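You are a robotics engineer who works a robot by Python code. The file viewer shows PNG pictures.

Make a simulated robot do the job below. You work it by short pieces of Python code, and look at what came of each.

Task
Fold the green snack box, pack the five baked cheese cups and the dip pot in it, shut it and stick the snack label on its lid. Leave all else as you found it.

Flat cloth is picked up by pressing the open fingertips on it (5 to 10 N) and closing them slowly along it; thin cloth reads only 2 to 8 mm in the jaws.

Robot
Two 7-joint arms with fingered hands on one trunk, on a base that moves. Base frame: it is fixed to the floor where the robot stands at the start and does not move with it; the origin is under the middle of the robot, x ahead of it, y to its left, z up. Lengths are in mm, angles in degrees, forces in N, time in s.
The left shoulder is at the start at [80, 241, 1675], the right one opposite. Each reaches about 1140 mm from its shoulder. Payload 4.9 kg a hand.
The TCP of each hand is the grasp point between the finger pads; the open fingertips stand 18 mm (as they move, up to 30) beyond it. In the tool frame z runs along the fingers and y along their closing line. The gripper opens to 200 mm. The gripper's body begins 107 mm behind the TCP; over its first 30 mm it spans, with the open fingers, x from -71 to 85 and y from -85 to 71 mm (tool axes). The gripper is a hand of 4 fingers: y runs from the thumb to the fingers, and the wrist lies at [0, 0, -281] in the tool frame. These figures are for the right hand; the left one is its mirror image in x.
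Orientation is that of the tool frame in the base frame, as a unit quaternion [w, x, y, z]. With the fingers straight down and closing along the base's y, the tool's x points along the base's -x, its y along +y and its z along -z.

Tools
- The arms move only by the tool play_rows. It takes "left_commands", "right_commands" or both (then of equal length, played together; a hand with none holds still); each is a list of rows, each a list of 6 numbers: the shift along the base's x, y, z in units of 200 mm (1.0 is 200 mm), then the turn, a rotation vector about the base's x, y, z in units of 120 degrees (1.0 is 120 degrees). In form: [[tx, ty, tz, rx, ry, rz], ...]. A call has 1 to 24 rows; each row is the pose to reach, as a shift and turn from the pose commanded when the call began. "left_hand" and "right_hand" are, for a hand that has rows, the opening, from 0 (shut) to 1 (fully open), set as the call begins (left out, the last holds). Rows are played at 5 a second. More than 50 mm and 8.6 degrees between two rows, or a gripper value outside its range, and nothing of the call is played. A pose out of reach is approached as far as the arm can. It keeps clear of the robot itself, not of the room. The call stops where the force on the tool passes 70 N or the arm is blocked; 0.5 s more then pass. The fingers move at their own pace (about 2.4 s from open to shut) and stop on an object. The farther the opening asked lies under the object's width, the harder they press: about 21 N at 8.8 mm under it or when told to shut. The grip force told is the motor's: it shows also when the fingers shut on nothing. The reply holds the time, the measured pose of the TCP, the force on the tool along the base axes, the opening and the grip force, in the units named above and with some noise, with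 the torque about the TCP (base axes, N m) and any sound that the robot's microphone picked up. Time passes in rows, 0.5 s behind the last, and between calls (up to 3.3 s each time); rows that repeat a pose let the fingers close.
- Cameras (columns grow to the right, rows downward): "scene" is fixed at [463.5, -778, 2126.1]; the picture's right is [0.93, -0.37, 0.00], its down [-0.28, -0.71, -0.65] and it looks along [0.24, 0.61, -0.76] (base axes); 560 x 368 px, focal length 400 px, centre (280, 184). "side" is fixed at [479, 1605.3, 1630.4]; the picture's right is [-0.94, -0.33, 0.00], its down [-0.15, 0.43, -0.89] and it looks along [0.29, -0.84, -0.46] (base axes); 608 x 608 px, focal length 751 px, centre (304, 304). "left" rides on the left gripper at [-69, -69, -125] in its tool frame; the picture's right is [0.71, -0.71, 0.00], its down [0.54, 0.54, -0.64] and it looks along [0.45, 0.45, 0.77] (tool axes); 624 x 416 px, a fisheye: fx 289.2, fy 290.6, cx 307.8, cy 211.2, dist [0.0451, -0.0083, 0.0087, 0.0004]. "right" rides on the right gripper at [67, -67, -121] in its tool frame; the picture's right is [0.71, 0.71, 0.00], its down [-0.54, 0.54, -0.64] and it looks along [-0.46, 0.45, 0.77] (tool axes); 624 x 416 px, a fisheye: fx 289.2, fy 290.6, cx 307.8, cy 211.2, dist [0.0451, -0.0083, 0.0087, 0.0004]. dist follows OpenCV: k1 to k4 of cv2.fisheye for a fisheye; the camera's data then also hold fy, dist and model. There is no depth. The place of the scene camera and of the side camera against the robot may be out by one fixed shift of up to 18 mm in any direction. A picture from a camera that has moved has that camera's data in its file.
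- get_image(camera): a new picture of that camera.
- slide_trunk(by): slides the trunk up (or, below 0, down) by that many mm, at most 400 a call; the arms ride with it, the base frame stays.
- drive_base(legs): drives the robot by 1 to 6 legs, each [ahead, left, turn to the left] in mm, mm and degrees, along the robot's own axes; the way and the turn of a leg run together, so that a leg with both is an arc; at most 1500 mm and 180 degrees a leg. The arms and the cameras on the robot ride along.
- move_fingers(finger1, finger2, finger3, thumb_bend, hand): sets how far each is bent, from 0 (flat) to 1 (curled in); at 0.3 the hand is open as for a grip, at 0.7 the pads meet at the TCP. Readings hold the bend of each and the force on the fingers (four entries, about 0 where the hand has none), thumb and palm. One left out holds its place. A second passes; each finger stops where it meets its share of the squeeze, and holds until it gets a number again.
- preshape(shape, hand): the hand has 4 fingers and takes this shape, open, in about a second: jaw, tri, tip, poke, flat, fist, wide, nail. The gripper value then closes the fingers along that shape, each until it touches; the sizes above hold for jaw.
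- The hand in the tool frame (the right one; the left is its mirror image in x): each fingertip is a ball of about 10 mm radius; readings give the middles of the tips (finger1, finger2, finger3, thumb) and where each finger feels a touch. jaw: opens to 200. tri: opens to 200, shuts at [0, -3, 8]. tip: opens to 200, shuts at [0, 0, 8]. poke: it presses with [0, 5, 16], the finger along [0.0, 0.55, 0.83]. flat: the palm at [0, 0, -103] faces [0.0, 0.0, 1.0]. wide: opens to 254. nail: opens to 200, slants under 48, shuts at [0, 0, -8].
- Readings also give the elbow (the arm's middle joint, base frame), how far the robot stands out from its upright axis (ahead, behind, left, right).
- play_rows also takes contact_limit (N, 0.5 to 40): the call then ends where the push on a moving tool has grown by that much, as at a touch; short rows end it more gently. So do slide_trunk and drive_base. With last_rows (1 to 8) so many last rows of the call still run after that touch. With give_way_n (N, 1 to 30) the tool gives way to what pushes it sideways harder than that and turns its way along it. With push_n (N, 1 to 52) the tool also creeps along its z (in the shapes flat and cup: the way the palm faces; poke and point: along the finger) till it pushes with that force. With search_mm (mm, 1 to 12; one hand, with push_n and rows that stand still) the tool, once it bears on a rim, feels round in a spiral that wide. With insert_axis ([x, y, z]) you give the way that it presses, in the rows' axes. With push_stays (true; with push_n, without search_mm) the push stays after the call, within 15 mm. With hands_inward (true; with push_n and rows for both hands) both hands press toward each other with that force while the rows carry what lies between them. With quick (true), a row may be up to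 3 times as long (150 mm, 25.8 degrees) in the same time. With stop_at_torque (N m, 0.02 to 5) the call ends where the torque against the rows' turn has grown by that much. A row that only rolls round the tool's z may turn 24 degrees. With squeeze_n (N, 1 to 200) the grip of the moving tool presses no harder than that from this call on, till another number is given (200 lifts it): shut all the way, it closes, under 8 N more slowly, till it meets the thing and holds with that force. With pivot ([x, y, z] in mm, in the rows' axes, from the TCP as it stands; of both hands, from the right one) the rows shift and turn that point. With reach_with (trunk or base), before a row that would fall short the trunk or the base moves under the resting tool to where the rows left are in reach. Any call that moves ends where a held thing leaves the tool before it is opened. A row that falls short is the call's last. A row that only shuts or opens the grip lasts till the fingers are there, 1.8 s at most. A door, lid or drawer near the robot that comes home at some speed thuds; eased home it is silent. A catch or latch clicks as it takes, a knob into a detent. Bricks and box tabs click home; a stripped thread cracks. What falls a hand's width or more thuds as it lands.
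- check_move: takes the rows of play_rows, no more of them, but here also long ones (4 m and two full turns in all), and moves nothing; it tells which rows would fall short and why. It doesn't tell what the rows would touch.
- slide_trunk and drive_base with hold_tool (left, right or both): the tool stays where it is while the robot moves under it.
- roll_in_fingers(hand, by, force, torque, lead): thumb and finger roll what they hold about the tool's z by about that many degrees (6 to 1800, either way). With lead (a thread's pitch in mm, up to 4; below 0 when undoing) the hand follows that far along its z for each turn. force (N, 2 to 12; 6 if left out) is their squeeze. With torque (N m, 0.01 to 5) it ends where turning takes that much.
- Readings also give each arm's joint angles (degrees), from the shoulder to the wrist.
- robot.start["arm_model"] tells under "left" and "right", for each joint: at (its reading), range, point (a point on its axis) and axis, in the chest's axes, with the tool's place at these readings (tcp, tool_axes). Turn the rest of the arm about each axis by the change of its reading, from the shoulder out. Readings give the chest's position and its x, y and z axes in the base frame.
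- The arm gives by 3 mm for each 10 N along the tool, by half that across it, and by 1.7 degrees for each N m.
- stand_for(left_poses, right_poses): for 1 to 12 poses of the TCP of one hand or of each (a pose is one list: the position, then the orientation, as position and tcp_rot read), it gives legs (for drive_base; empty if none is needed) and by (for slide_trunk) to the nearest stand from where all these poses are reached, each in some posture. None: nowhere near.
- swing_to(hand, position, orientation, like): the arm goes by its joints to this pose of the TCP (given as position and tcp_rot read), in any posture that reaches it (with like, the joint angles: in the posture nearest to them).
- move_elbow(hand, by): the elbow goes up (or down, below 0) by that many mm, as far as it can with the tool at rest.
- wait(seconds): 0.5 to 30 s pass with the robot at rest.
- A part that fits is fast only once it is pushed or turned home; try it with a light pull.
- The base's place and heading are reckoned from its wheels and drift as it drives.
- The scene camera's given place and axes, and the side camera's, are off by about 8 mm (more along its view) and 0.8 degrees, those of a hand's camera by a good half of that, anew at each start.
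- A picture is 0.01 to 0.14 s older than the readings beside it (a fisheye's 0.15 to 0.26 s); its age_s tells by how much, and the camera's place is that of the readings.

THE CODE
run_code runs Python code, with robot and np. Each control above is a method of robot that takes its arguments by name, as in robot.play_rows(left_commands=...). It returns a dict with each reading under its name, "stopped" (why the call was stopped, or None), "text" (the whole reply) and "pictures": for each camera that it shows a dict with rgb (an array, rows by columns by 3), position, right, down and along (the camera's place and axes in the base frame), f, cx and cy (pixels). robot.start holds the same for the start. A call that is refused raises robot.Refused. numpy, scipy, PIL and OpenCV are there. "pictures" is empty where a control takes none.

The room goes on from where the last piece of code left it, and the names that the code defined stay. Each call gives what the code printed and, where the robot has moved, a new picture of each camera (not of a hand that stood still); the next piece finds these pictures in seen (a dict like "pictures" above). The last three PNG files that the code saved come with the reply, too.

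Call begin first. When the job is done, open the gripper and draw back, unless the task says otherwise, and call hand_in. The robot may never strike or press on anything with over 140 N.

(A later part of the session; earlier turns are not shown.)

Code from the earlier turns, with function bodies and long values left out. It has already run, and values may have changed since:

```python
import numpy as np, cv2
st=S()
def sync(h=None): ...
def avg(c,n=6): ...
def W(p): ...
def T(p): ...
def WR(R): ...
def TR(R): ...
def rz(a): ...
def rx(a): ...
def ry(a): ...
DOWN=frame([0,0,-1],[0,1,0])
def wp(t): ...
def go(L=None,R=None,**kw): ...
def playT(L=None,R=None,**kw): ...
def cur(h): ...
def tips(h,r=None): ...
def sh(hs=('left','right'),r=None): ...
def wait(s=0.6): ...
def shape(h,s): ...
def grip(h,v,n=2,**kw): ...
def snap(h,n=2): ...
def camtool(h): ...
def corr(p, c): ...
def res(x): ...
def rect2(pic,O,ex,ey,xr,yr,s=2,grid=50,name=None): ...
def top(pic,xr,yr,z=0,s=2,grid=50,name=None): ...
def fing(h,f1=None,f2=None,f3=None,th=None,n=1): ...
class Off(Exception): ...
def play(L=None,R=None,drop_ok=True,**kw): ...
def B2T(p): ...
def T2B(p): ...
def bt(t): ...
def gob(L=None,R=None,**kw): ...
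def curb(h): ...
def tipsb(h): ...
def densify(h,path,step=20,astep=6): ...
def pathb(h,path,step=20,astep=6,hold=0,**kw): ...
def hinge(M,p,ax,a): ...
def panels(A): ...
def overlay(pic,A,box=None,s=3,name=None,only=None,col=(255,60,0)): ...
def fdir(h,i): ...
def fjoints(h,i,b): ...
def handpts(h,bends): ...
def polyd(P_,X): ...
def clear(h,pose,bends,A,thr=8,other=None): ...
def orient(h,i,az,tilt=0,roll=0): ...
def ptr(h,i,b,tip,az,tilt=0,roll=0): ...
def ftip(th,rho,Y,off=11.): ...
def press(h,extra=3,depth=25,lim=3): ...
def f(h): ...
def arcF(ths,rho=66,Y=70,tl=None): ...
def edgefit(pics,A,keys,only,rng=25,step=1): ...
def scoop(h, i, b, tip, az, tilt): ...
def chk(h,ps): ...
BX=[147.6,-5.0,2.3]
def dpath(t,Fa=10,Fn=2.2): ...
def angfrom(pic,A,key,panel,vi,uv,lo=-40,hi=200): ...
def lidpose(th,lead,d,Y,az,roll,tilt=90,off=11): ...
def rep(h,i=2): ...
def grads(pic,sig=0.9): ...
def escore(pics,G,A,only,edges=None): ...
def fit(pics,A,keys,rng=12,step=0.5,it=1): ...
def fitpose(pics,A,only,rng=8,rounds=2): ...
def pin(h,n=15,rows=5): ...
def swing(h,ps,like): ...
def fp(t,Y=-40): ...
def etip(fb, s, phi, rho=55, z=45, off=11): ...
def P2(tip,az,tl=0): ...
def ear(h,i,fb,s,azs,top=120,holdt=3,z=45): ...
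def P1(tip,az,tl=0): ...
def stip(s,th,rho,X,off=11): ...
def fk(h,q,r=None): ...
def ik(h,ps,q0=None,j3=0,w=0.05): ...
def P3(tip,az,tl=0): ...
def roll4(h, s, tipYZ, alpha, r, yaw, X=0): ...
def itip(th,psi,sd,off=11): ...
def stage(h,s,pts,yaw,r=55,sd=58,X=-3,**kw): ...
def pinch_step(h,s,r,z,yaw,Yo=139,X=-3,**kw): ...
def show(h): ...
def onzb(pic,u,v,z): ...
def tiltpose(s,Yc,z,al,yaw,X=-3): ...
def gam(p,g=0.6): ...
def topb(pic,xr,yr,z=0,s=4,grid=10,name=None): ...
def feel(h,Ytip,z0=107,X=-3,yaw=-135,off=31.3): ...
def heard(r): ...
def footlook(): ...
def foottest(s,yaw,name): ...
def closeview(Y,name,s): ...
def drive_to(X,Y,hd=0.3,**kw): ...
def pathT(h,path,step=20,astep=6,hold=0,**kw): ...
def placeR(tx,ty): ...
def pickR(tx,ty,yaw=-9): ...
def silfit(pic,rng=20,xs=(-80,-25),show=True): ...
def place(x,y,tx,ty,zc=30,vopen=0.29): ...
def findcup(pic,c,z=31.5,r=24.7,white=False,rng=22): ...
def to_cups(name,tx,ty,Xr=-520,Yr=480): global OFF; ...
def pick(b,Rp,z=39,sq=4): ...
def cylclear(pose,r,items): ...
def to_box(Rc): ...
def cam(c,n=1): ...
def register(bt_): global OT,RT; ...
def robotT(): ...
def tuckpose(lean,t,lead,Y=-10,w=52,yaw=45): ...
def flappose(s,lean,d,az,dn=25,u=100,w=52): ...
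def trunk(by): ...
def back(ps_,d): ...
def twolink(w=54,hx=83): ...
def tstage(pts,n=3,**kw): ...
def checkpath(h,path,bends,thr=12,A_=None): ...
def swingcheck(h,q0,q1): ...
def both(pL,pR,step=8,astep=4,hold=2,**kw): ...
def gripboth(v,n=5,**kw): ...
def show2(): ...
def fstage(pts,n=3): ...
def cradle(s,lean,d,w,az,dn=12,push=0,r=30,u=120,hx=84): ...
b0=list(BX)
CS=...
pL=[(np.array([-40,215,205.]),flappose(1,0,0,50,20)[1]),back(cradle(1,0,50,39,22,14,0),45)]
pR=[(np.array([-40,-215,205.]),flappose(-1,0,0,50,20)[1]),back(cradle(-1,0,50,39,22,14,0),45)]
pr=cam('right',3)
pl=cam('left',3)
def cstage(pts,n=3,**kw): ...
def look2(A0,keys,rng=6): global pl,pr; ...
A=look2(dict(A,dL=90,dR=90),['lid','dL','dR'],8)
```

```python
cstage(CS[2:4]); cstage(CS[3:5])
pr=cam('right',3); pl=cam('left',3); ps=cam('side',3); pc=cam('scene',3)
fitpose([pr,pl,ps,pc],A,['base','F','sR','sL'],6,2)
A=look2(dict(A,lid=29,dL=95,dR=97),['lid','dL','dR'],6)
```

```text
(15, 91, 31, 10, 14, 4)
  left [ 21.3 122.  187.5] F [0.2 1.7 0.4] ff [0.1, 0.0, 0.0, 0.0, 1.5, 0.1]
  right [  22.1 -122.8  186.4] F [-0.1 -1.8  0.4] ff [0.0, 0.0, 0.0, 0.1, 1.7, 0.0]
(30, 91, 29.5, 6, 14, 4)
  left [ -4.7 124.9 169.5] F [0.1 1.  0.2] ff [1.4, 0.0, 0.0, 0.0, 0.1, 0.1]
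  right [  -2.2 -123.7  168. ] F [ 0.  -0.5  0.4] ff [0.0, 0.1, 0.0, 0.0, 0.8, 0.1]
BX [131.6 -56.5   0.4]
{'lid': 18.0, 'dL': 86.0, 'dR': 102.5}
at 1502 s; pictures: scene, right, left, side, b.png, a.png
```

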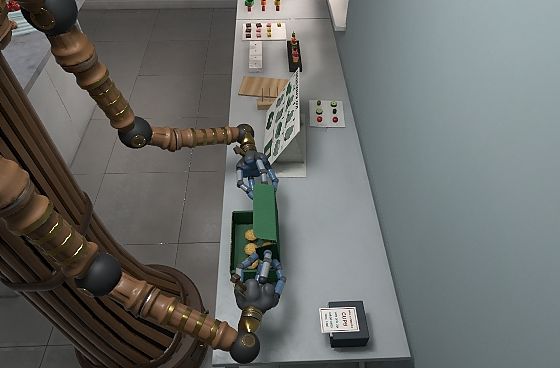

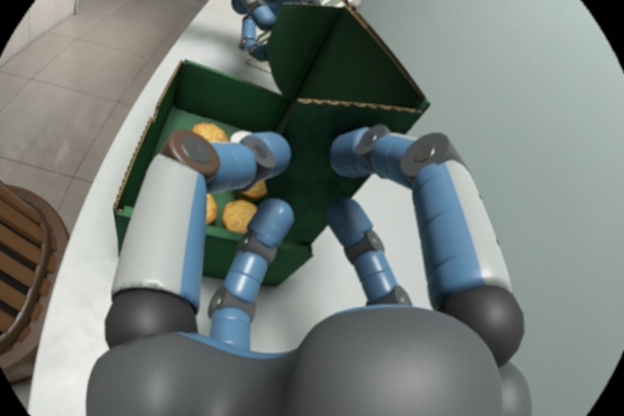

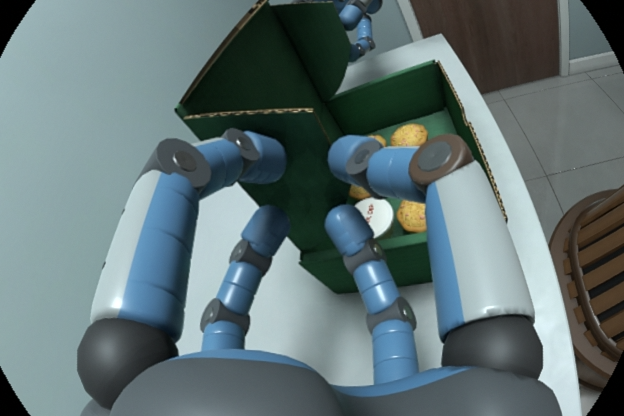

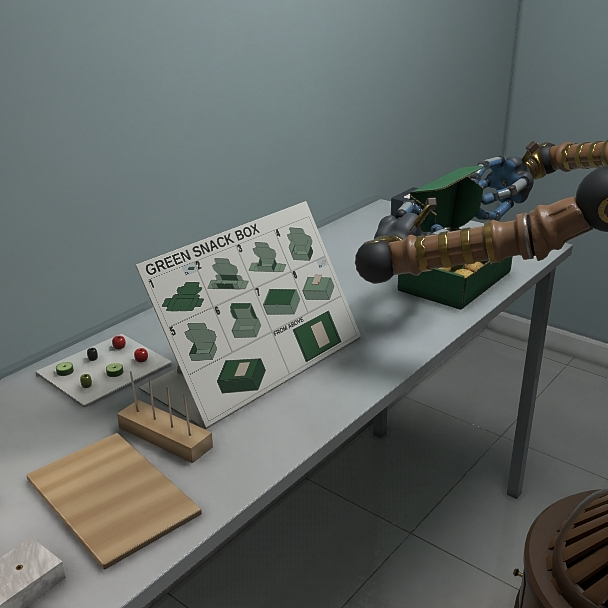

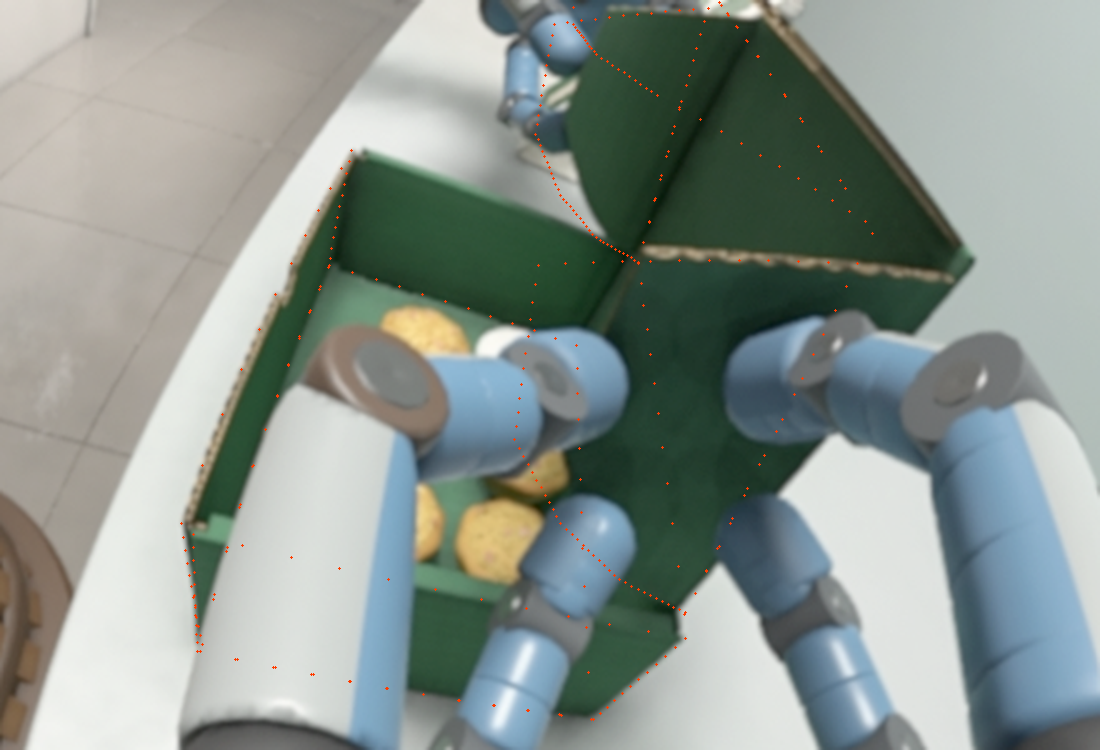

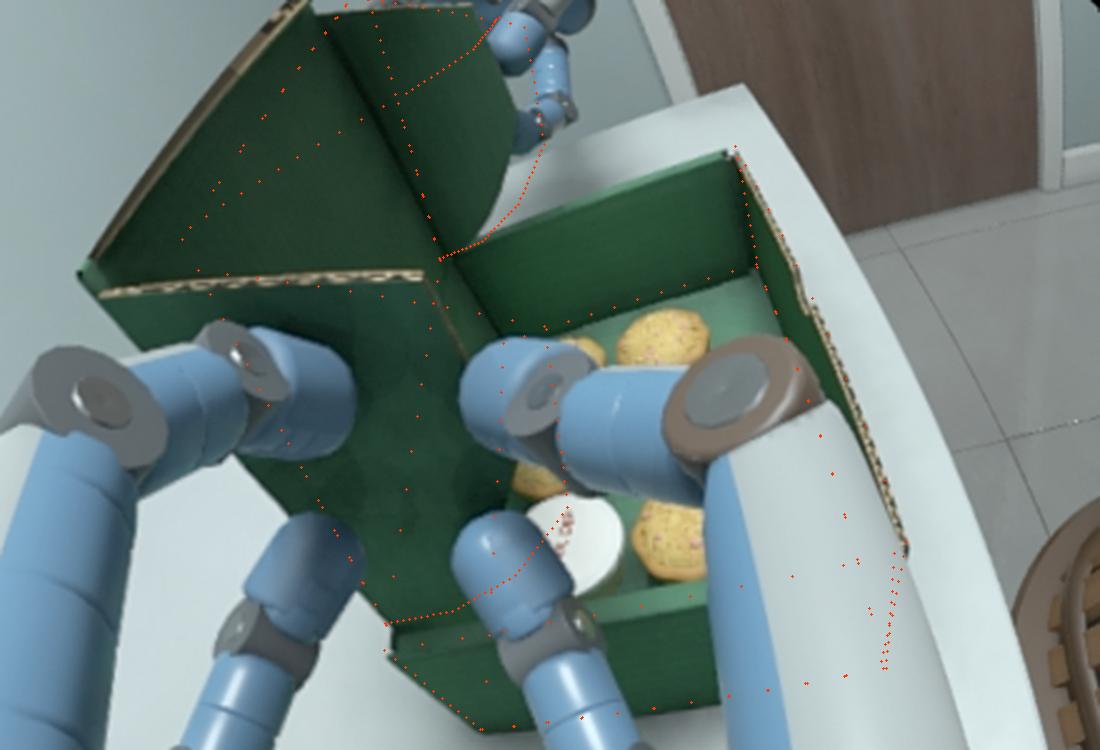

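```python
both([(curb('left')[0]+[0,55,10],curb('left')[1])],[(curb('right')[0]+[0,-55,10],curb('right')[1])],step=8,hold=2); wait(1)
pr=cam('right',3); pl=cam('left',3); ps=cam('side',3); pc=cam('scene',3)
fitpose([pr,pl,ps,pc],A,['base','F','sR','sL'],4,2)
A=look2(dict(A,lid=4,dL=66,dR=70),['lid','dL','dR','tuck'],7)
RC=44
def hug(s,lean,dY=0,dX=0,roll=31,dn=36,az=0,u=105,w=37,hx=83.5):
    L=ry(-lean)
    P=np.array([hx,0,78.8])+L.apply([-w+dX,s*(126+dY),u])
    R=L*rz(s*az)*rx(-s*(90-dn))*rz(s*ROLLS*roll)*rz(-45 if s>0 else -135)*DOWN
    return P-R.apply([0,-RC,8]),R
for ROLLS in (1,-1):
    p,R=hug(1,0); print(ROLLS,np.round(p+R.apply([[-RC,0,8],[0,RC,8],[RC,0,8],[0,-RC,8]])).tolist())
```

```text
BX [132.6 -58.2   0.7]
{'lid': 7.0, 'dL': 67.5, 'dR': 73.0, 'tuck': 65.5}
1 [[100.0, 145.0, 158.0], [68.0, 176.0, 115.0], [14.0, 157.0, 141.0], [46.0, 126.0, 184.0]]
-1 [[100.0, 107.0, 210.0], [132.0, 139.0, 167.0], [79.0, 157.0, 141.0], [46.0, 126.0, 184.0]]
at 1505 s; pictures: scene, right, left, side, b.png, a.png
```

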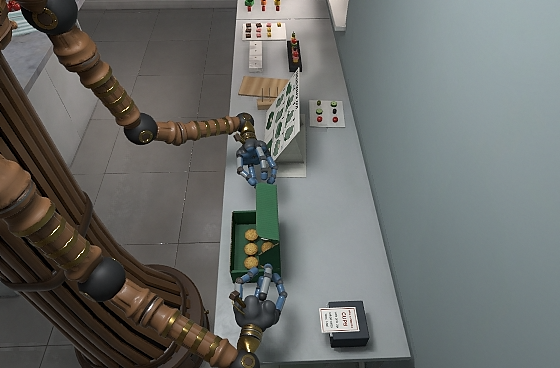

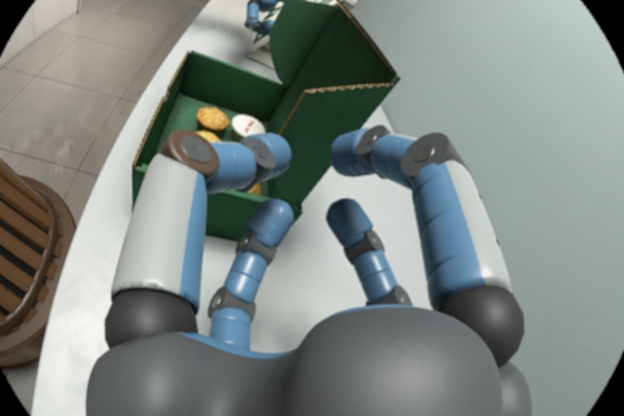

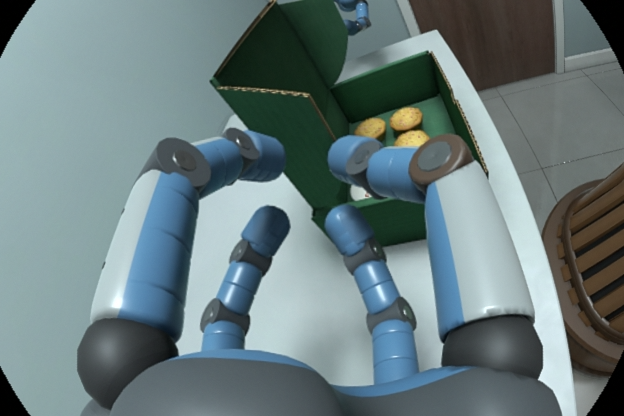

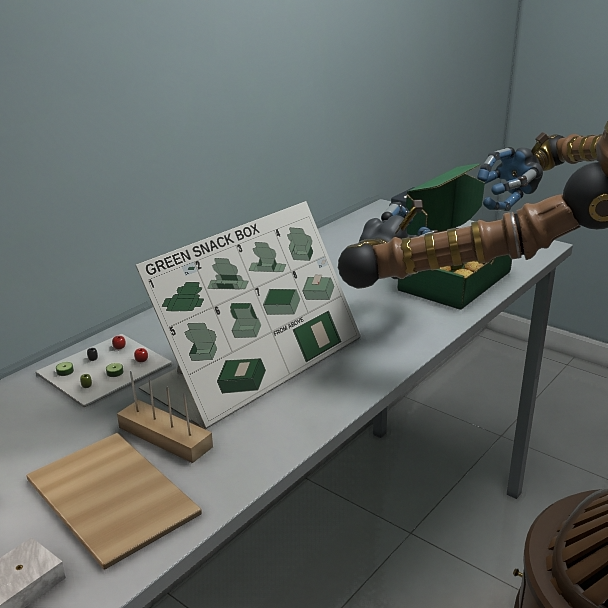

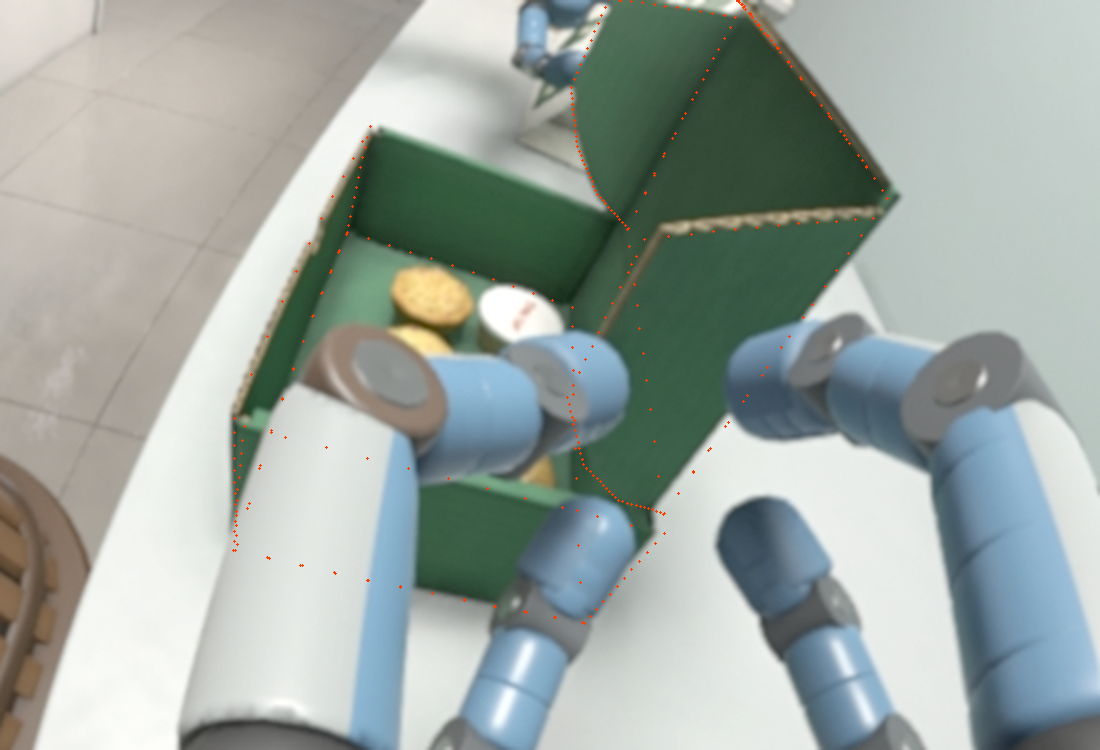

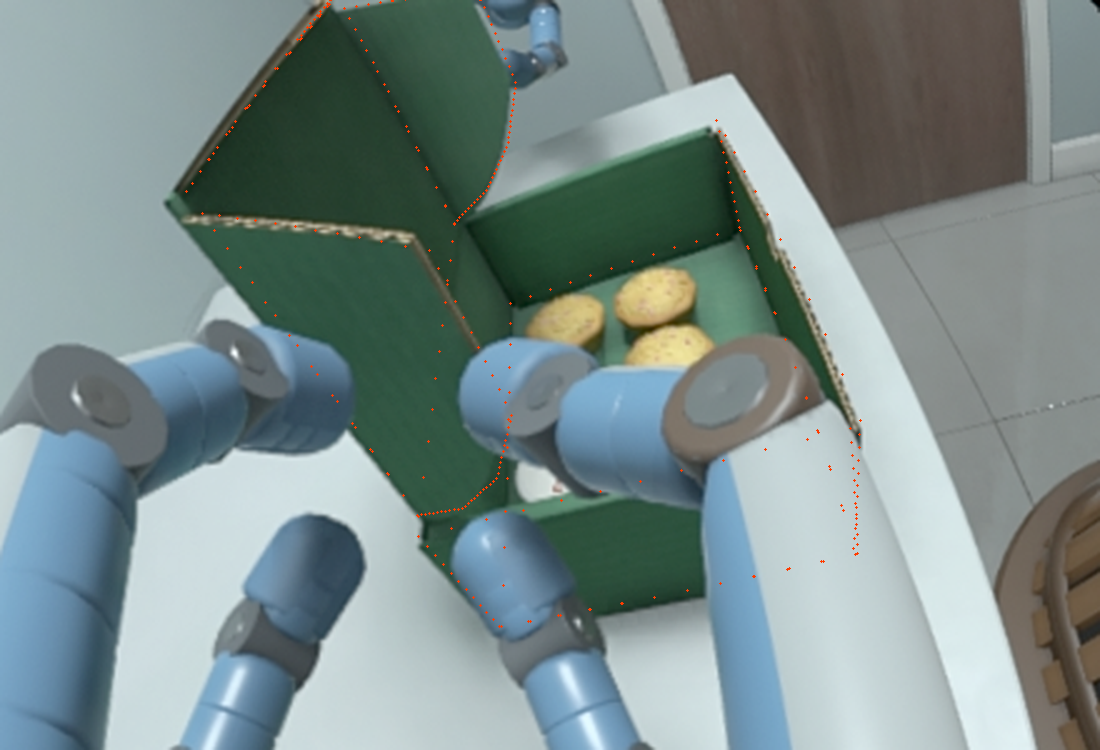

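```python
ROLLS=-1
def hug(s,lean,dY=0,dX=0,roll=33,dn=42,az=0,u=105,hx=83.3):
    L=ry(-lean)
    R=L*rz(s*az)*rx(-s*(90-dn))*rz(s*ROLLS*roll)*rz(-45 if s>0 else -135)*DOWN
    v=L.inv().apply(R.apply([-s*RC,RC,0]))      # thumb -> finger1, in the lid's frame
    P=np.array([hx,0,78.8])+L.apply([11.2-v[0]+dX,s*(126+dY),u])
    return P-R.apply([0,-RC,8]),R
bC=[.3+(110-RC)/250]*4
for h,s in (('left',1),('right',-1)):
    q=list(st.r[h+'_joint angles']); print(q)
    for ln,az in ((5,5),(20,5),(35,3),(48,0),(57,0)):
      ps_=hug(s,ln,az=az); r_=ik(h,ps_,q0=q); q=list(r_[0])
      print(h,ln,np.round(ps_[0]+ps_[1].apply([[-s*RC,0,8],[0,-RC,8]])).tolist(),r_[0],round(r_[1],1),clear(h,ps_,bC,dict(A,B=89,lid=ln+1,dL=91,dR=91),9))
```

```text
[9.7, 9.8, 22.8, 66.0, 72.9, -103.3, -3.3]
left 5 [[83.0, 108.0, 209.0], [32.0, 126.0, 180.0]] [ 10.2  10.6   2.9  85.2  48.3 -95.3   8.4] 0.0 f1.2-lid:-0 f1.1-tuck:4 f1.2-dL:2 f4.2-dL:0
left 20 [[49.0, 108.0, 205.0], [7.0, 126.0, 163.0]] [ 11.5   1.3   2.9  93.5  51.9 -86.   -4.3] 0.0 f1.2-lid:-0 f1.1-tuck:4 f1.2-dL:2 f4.2-dL:0
left 35 [[18.0, 106.0, 192.0], [-11.0, 126.0, 141.0]] [ 12.6  -5.8   3.1  96.2  57.5 -77.2 -21.8] 0.0 f1.2-lid:-0 f1.1-tuck:4 f1.2-dL:3 f4.2-dL:0
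left 48 [[-6.0, 103.0, 174.0], [-22.0, 126.0, 119.0]] [ 13.3 -10.    3.2  95.2  64.  -70.8 -40. ] 0.0 f1.2-lid:-0 f1.1-tuck:4 f1.2-dL:5 f4.2-dL:0
left 57 [[-20.0, 103.0, 159.0], [-27.0, 126.0, 102.0]] [ 14.2 -12.3   3.2  92.1  71.7 -66.5 -54.5] 0.0 f1.2-lid:-0 f1.1-tuck:4 f4.1-sL:5 f1.2-dL:5 f4.2-dL:0
[14.6, 12.8, 12.7, 61.5, 73.5, -102.6, -4.2]
right 5 [[83.0, -108.0, 209.0], [32.0, -126.0, 180.0]] [  8.3  12.9   2.6  82.1  48.3 -95.6   7. ] 0.0 f1.2-lid:-0 f1.1-tuck:4 f1.2-dR:2 f4.2-dR:0
right 20 [[49.0, -108.0, 205.0], [7.0, -126.0, 163.0]] [  9.8   3.5   2.5  90.9  52.1 -86.8  -5.4] 0.0 f1.2-lid:-0 f1.1-tuck:4 f1.2-dR:2 f4.2-dR:0
right 35 [[18.0, -106.0, 192.0], [-11.0, -126.0, 141.0]] [ 11.   -3.5   2.7  93.8  57.7 -78.4 -22.7] 0.0 f1.2-lid:-0 f1.1-tuck:4 f1.2-dR:3 f4.2-dR:0
right 48 [[-6.0, -103.0, 174.0], [-22.0, -126.0, 119.0]] [ 11.9  -7.8   2.8  93.   64.  -72.3 -40.7] 0.0 f1.2-lid:-0 f1.1-tuck:4 f1.2-dR:5 f4.2-dR:0
right 57 [[-20.0, -103.0, 159.0], [-27.0, -126.0, 102.0]] [ 12.9 -10.1   2.8  90.   71.4 -68.2 -54.9] 0.0 f1.2-lid:-0 f1.1-tuck:4 f4.1-eFR:8 f4.1-sR:5 f1.2-dR:5 f4.2-dR:0
at 1505 s; pictures: none, as the robot has not moved
```

```python
import inspect
A1=look2(A,['lid','tuck','dL','dR'],rng=4); print(A1)
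from PIL import Image
ps=cam('scene',2); pd=cam('side',2)
im=Image.new('RGB',(560+608,608)); im.paste(Image.fromarray(ps['rgb'].astype('uint8')),(0,0)); im.paste(Image.fromarray(pd['rgb'].astype('uint8')),(560,0)); im.save('c.png')
show2(); print(curb('left')[0],curb('right')[0])
```

```text
{'lid': 7.0, 'tuck': 65.5, 'dL': 67.5, 'dR': 73.0}
{'F': 86, 'B': 88, 'eFL': 91.0, 'eFR': 84.0, 'eBL': 91.0, 'eBR': 85.0, 'sL': 90, 'sR': 90, 'iL': 180, 'iR': 180, 'lid': 7.0, 'dL': 67.5, 'dR': 73.0, 'tuck': 65.5}
  left [ 26.8 188.6 171.4] F [ 0.   0.2 -0.2] ff [0.0, 0.1, 0.0, 0.0, 0.0, 0.0]
  right [  29.  -182.5  171.4] F [-0.1 -0.1 -0.3] ff [0.0, 0.0, 0.0, 0.0, 0.1, 0.1]
[ 26.1 194.7 171.6] [  28.2 -190.8  171.6]
at 1505 s; pictures: b.png, a.png, c.png
```

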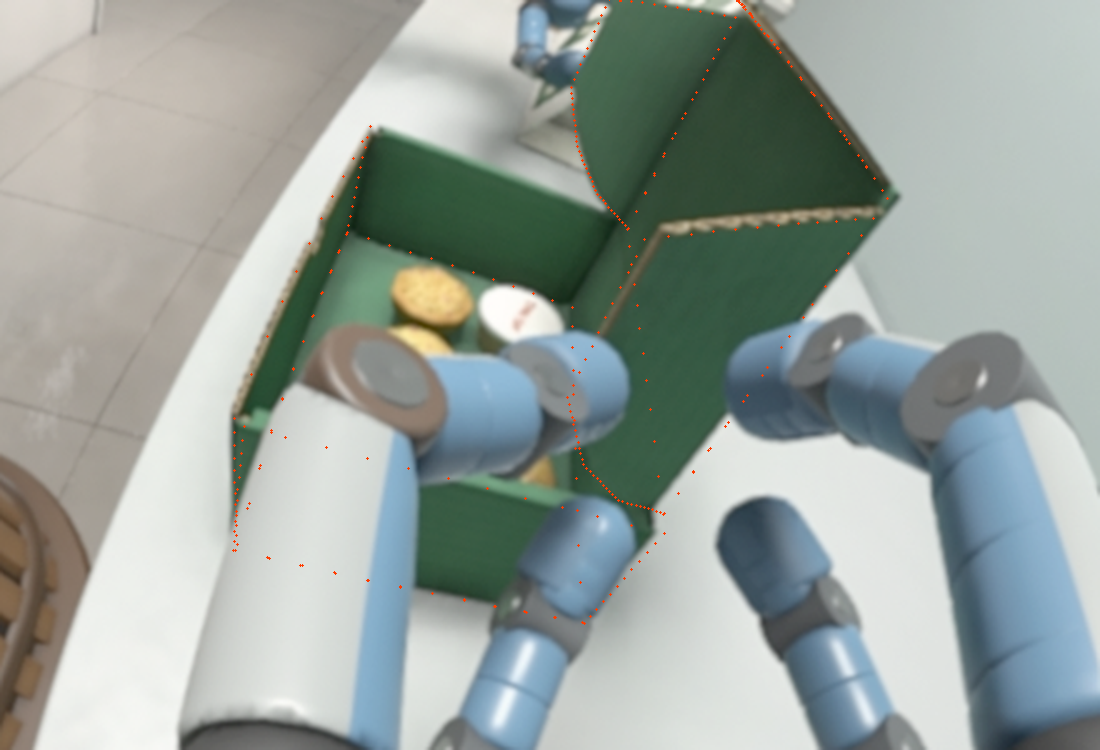

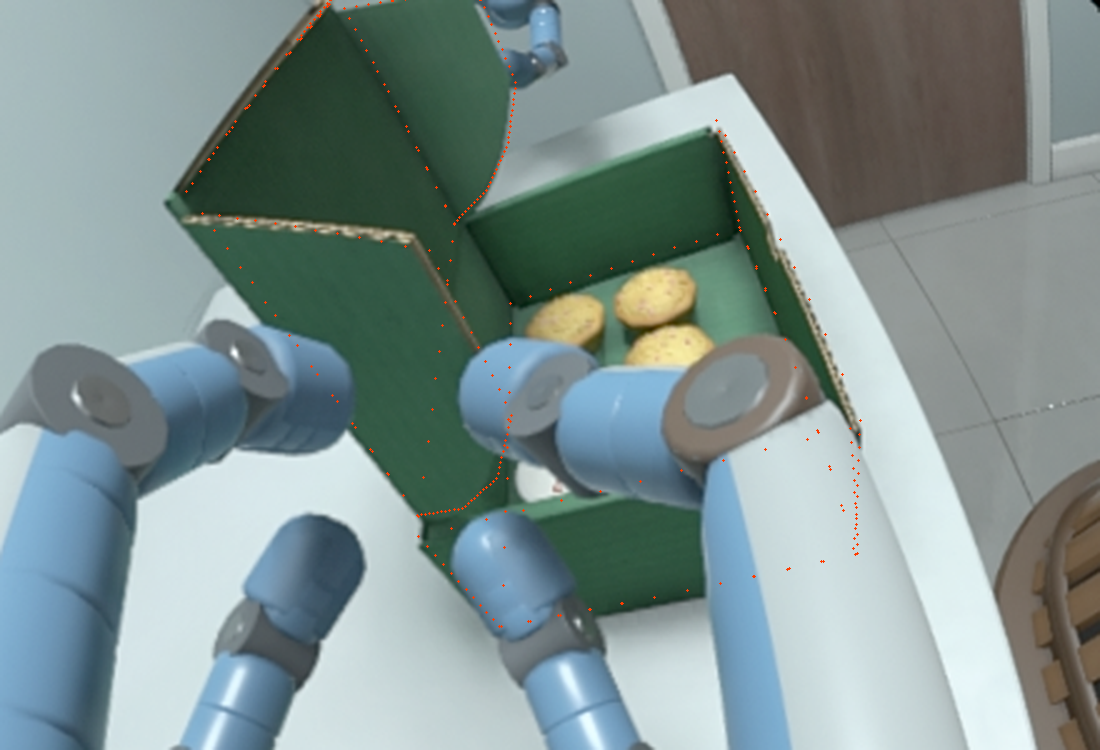

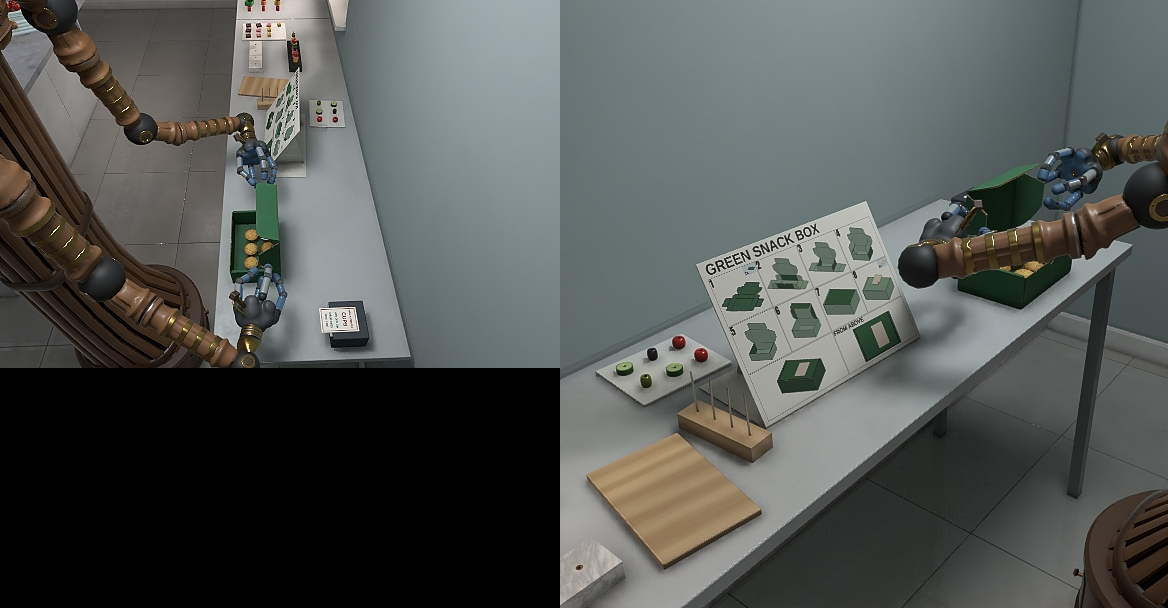

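```python
print(ROLLS,RC)
b=[0.564]*4
for s,h in((1,'left'),(-1,'right')):
    path=[hug(s,5,dY=50,dX=6,az=5),hug(s,5,dY=25,dX=6,az=5),hug(s,5,dY=12,dX=6,az=5)]
    checkpath(h,path,b,thr=8)
    for p_ in path+[hug(s,5,az=5),hug(s,30,az=3),hug(s,57)]:
        print(h,np.round(p_[0]),np.round([p_[0]+p_[1].apply(t) for t in ([(-s)*RC,0,8],[0,RC,8],[s*RC,0,8],[0,-RC,8])]).tolist(), 'axis',np.round(p_[1].apply([0,0,1]),2))
```

```text
-1 44
left 4 [ 79. 167. 182.] f4.1-dL:7
left 5 [ 79. 154. 182.] f1.2-lid:5 f1.2-dL:5 f4.1-dL:-5
left [ 79. 192. 182.] [[89.0, 158.0, 210.0], [123.0, 196.0, 174.0], [72.0, 214.0, 144.0], [38.0, 176.0, 180.0]] axis [ 0.1 -0.7 -0.7]
left [ 79. 167. 182.] [[89.0, 133.0, 210.0], [123.0, 171.0, 174.0], [72.0, 189.0, 144.0], [38.0, 151.0, 180.0]] axis [ 0.1 -0.7 -0.7]
left [ 79. 154. 182.] [[89.0, 120.0, 210.0], [123.0, 158.0, 174.0], [72.0, 176.0, 144.0], [38.0, 138.0, 180.0]] axis [ 0.1 -0.7 -0.7]
left [ 73. 142. 182.] [[83.0, 108.0, 209.0], [117.0, 146.0, 174.0], [66.0, 164.0, 144.0], [32.0, 126.0, 180.0]] axis [ 0.1 -0.7 -0.7]
left [ 32. 140. 169.] [[28.0, 106.0, 197.0], [75.0, 143.0, 180.0], [41.0, 163.0, 131.0], [-6.0, 126.0, 149.0]] axis [ 0.4 -0.7 -0.6]
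left [ -2. 138. 137.] [[-20.0, 103.0, 159.0], [31.0, 138.0, 166.0], [24.0, 161.0, 109.0], [-27.0, 126.0, 102.0]] axis [ 0.6 -0.7 -0.4]
right 5 [  79. -154.  182.] f1.2-lid:5 f1.2-dR:5 f4.2-dR:-0
right [  79. -192.  182.] [[89.0, -158.0, 210.0], [123.0, -196.0, 174.0], [72.0, -214.0, 144.0], [38.0, -176.0, 180.0]] axis [ 0.1  0.7 -0.7]
right [  79. -167.  182.] [[89.0, -133.0, 210.0], [123.0, -171.0, 174.0], [72.0, -189.0, 144.0], [38.0, -151.0, 180.0]] axis [ 0.1  0.7 -0.7]
right [  79. -154.  182.] [[89.0, -120.0, 210.0], [123.0, -158.0, 174.0], [72.0, -176.0, 144.0], [38.0, -138.0, 180.0]] axis [ 0.1  0.7 -0.7]
right [  73. -142.  182.] [[83.0, -108.0, 209.0], [117.0, -146.0, 174.0], [66.0, -164.0, 144.0], [32.0, -126.0, 180.0]] axis [ 0.1  0.7 -0.7]
right [  32. -140.  169.] [[28.0, -106.0, 197.0], [75.0, -143.0, 180.0], [41.0, -163.0, 131.0], [-6.0, -126.0, 149.0]] axis [ 0.4  0.7 -0.6]
right [  -2. -138.  137.] [[-20.0, -103.0, 159.0], [31.0, -138.0, 166.0], [24.0, -161.0, 109.0], [-27.0, -126.0, 102.0]] axis [ 0.6  0.7 -0.4]
at 1505 s; pictures: none, as the robot has not moved
```

```python
r=both([hug(1,5,dY=50,dX=6,az=5)],[hug(-1,5,dY=50,dX=6,az=5)],step=12,astep=5,hold=3,left_hand=0.34,right_hand=0.34); heard(r); show2()
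r=both([hug(1,5,dY=26,dX=6,az=5)],[hug(-1,5,dY=26,dX=6,az=5)],step=6,hold=2); heard(r); show('left'); show('right')
A1=look2(A,['lid','tuck','dL','dR'],rng=4)
```

```text
left [ 79.4 187.5 180.2] F [-0.1  0.4  0.2] ff [0.0, 0.1, 0.0, 0.1, 0.1, 0.1]
  right [  78.3 -185.8  177.6] F [0.2 0.2 0.3] ff [0.0, 0.0, 0.0, 0.0, 0.0, 0.1]
[0.56, 0.56, 0.56, 0.57] [[86.0, 136.0, 210.0], [119.0, 175.0, 174.0], [68.0, 192.0, 145.0], [34.0, 155.0, 181.0]] F [ 0.  -0.2 -0.2] ff [0.1, 0.1, 0.0, 0.1, 0.1, 0.0] oth [ 0.3 -0.2 -0. ] []
[0.57, 0.56, 0.56, 0.56] [[87.0, -135.0, 209.0], [122.0, -171.0, 174.0], [71.0, -189.0, 145.0], [37.0, -152.0, 180.0]] F [ 0.3 -0.2 -0. ] ff [0.0, 0.0, 0.1, 0.1, 0.0, 0.0] oth [ 0.  -0.2 -0.2] []
{'lid': 4.5, 'tuck': 70.0, 'dL': 73.5, 'dR': 80.0}
at 1509 s; pictures: scene, right, left, side, b.png, a.png
```

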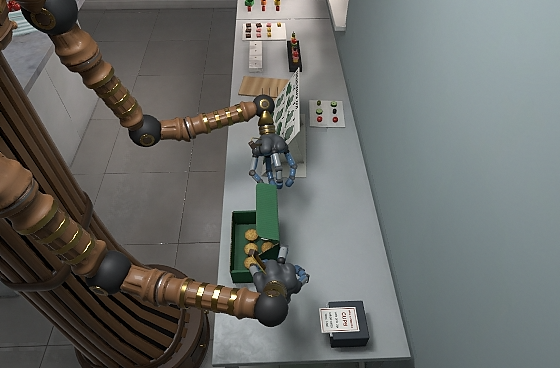

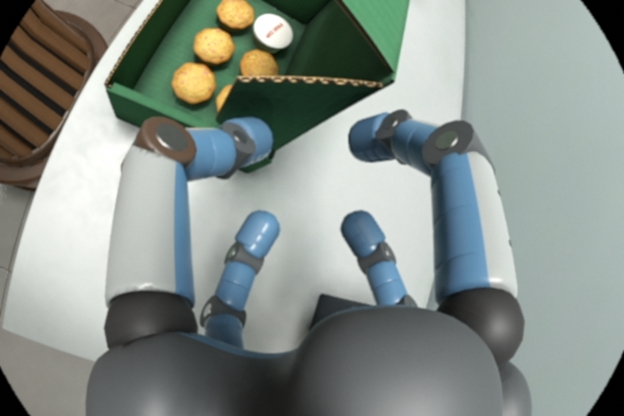

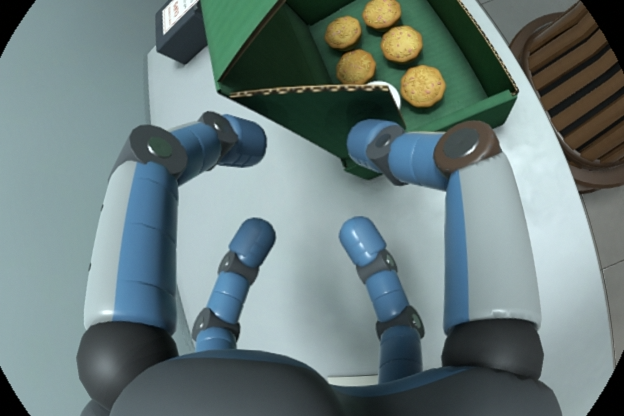

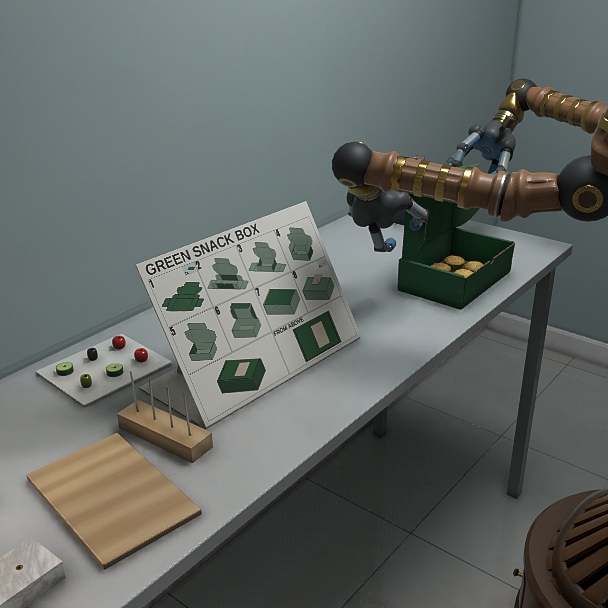

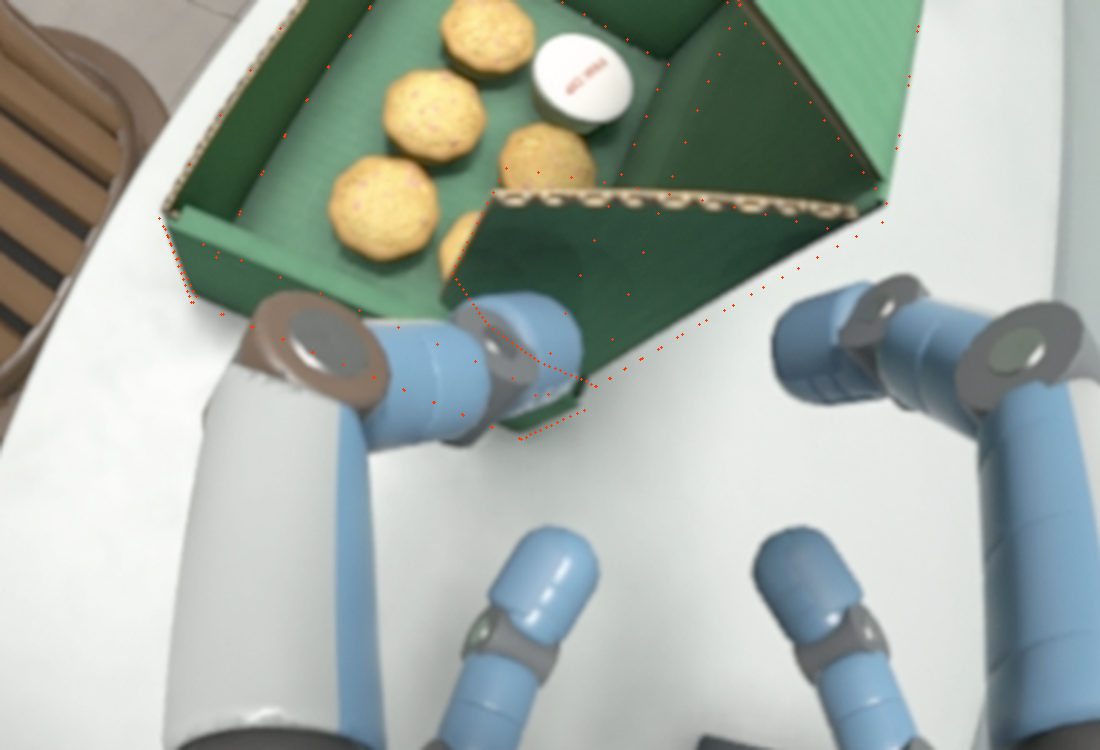

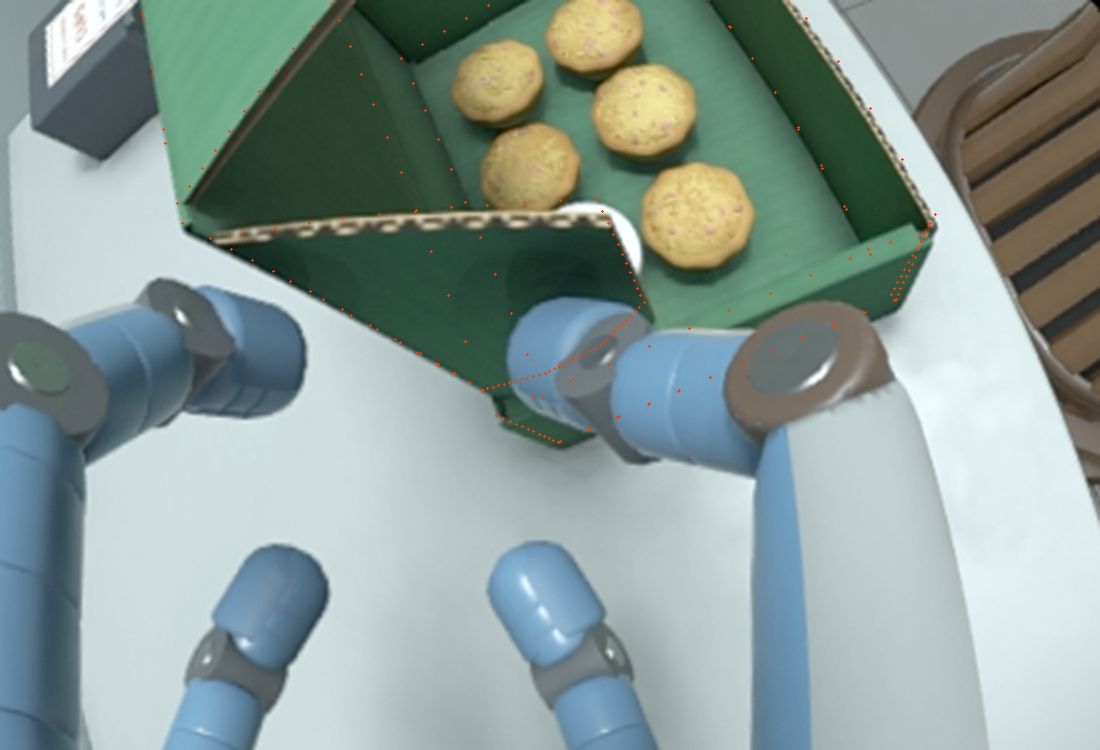

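```python
r=both([hug(1,5,dY=8,dX=6,az=5)],[hug(-1,5,dY=10,dX=6,az=5)],step=3,hold=2); heard(r); show('left'); show('right')
r=both([hug(1,5,dY=-3,dX=5,az=5)],[hug(-1,5,dY=-1,dX=4,az=5)],step=2,hold=3); heard(r); show('left'); show('right')
A1=look2(dict(A,dL=90,dR=90,lid=6),['lid','tuck','dL','dR'],rng=4)
```

```text
[0.57, 0.56, 0.56, 0.56] [[89.0, 120.0, 211.0], [121.0, 157.0, 175.0], [70.0, 175.0, 146.0], [36.0, 137.0, 181.0]] F [ 0.2  1.7 -0.3] ff [0.8, 0.0, 0.0, 0.1, 1.1, 0.0] oth [-0.4 -0.6 -0.3] []
[0.57, 0.56, 0.56, 0.57] [[88.0, -118.0, 209.0], [122.0, -154.0, 174.0], [71.0, -172.0, 145.0], [38.0, -135.0, 180.0]] F [-0.4 -0.6 -0.3] ff [0.0, 0.0, 0.0, 0.1, 0.6, 0.1] oth [ 0.2  1.7 -0.3] []
[0.56, 0.56, 0.56, 0.56] [[86.0, 108.0, 213.0], [119.0, 146.0, 177.0], [68.0, 163.0, 148.0], [34.0, 126.0, 183.0]] F [ 0.2  1.9 -0.5] ff [0.5, 0.0, 0.0, 0.0, 1.6, 0.0] oth [ 0.1 -1.3 -0.1] []
[0.57, 0.56, 0.56, 0.57] [[86.0, -109.0, 210.0], [121.0, -146.0, 175.0], [70.0, -164.0, 146.0], [35.0, -127.0, 181.0]] F [ 0.1 -1.3 -0.1] ff [0.0, 0.0, 0.0, 0.0, 1.5, 0.0] oth [ 0.2  1.9 -0.5] []
{'lid': 5.0, 'tuck': 71.0, 'dL': 94.5, 'dR': 94.5}
at 1513 s; pictures: scene, right, left, side, b.png, a.png
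```

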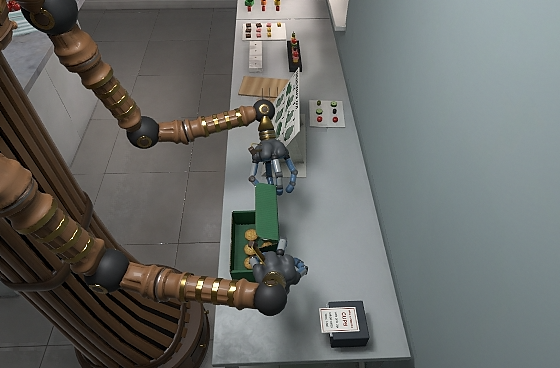

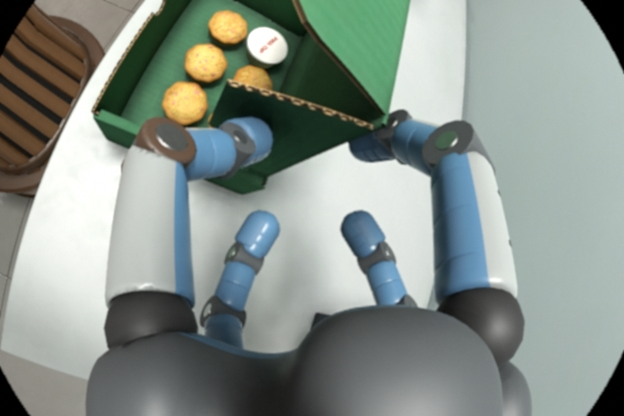

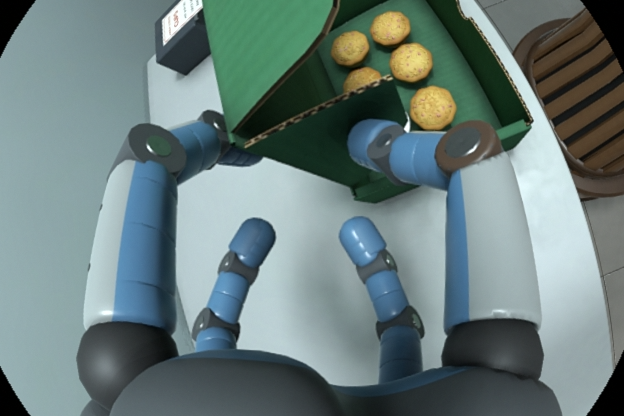

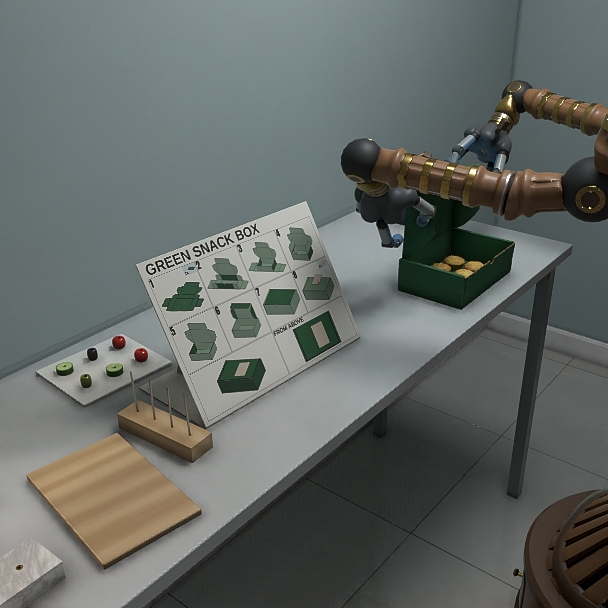

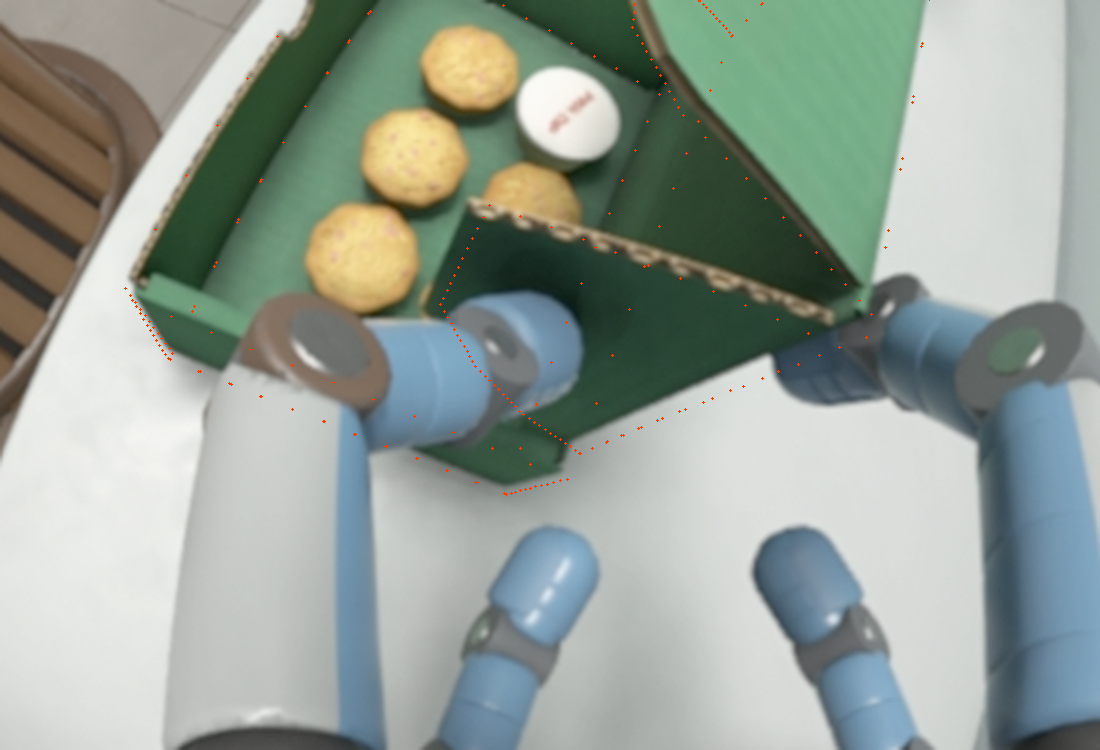

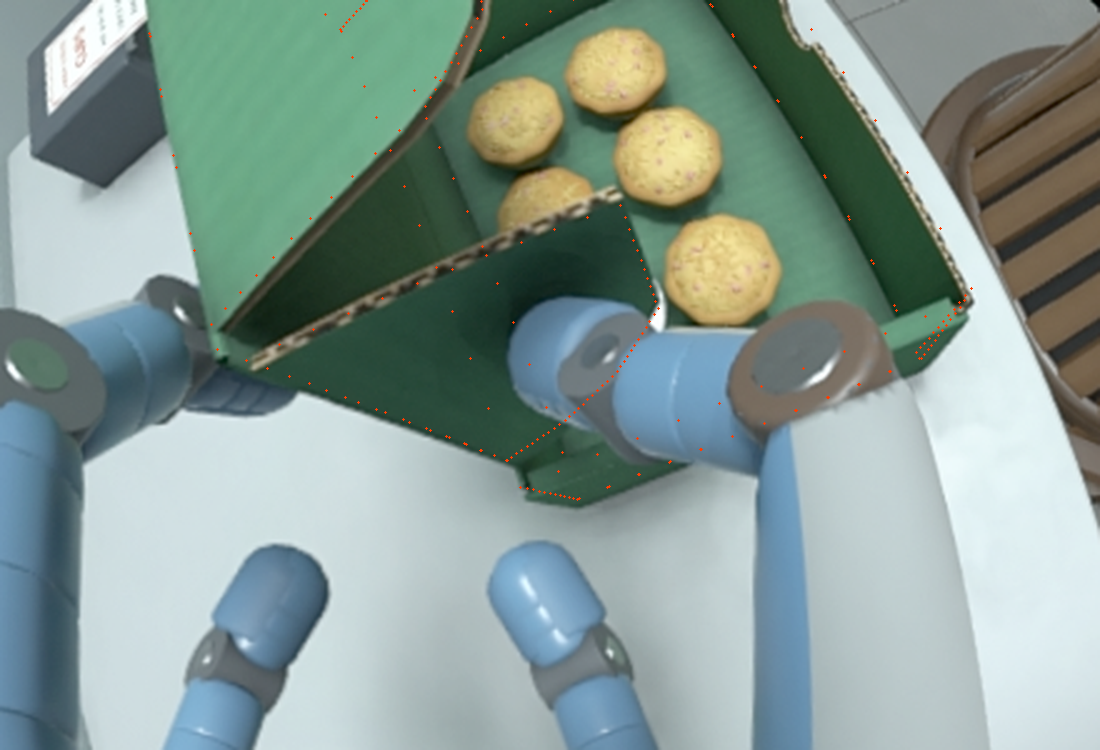

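```python
def azl(l): return float(np.interp(l,[5,20,35,48,57],[5,5,3,0,0]))
def hugs(ls,dYL=-3,dYR=-1,dX=1.5):
    return [hug(1,l,dY=dYL,dX=dX+1,az=azl(l)) for l in ls],[hug(-1,l,dY=dYR,dX=dX,az=azl(l)) for l in ls]
r=both(*hugs([8,12,16,20,22]),step=4,astep=2,hold=3); heard(r); show('left'); show('right')
A1=look2(dict(A,dL=94,dR=94,lid=22,tuck=69),['lid','tuck','dL','dR'],rng=5)
```

```text
[0.56, 0.56, 0.56, 0.56] [[45.0, 107.0, 206.0], [88.0, 145.0, 181.0], [47.0, 162.0, 138.0], [5.0, 125.0, 163.0]] F [0.7 2.1 0.7] ff [1.1, 0.0, 0.0, 0.0, 1.5, 0.0] oth [ 0.9 -1.4  0.6] []
[0.56, 0.56, 0.56, 0.56] [[45.0, -108.0, 205.0], [88.0, -144.0, 180.0], [47.0, -162.0, 138.0], [3.0, -125.0, 161.0]] F [ 0.9 -1.4  0.6] ff [0.5, 0.0, 0.0, 0.0, 1.5, 0.1] oth [0.7 2.1 0.7] []
{'lid': 21.5, 'tuck': 66.5, 'dL': 102.0, 'dR': 98.5}
at 1517 s; pictures: scene, right, left, side, b.png, a.png
```

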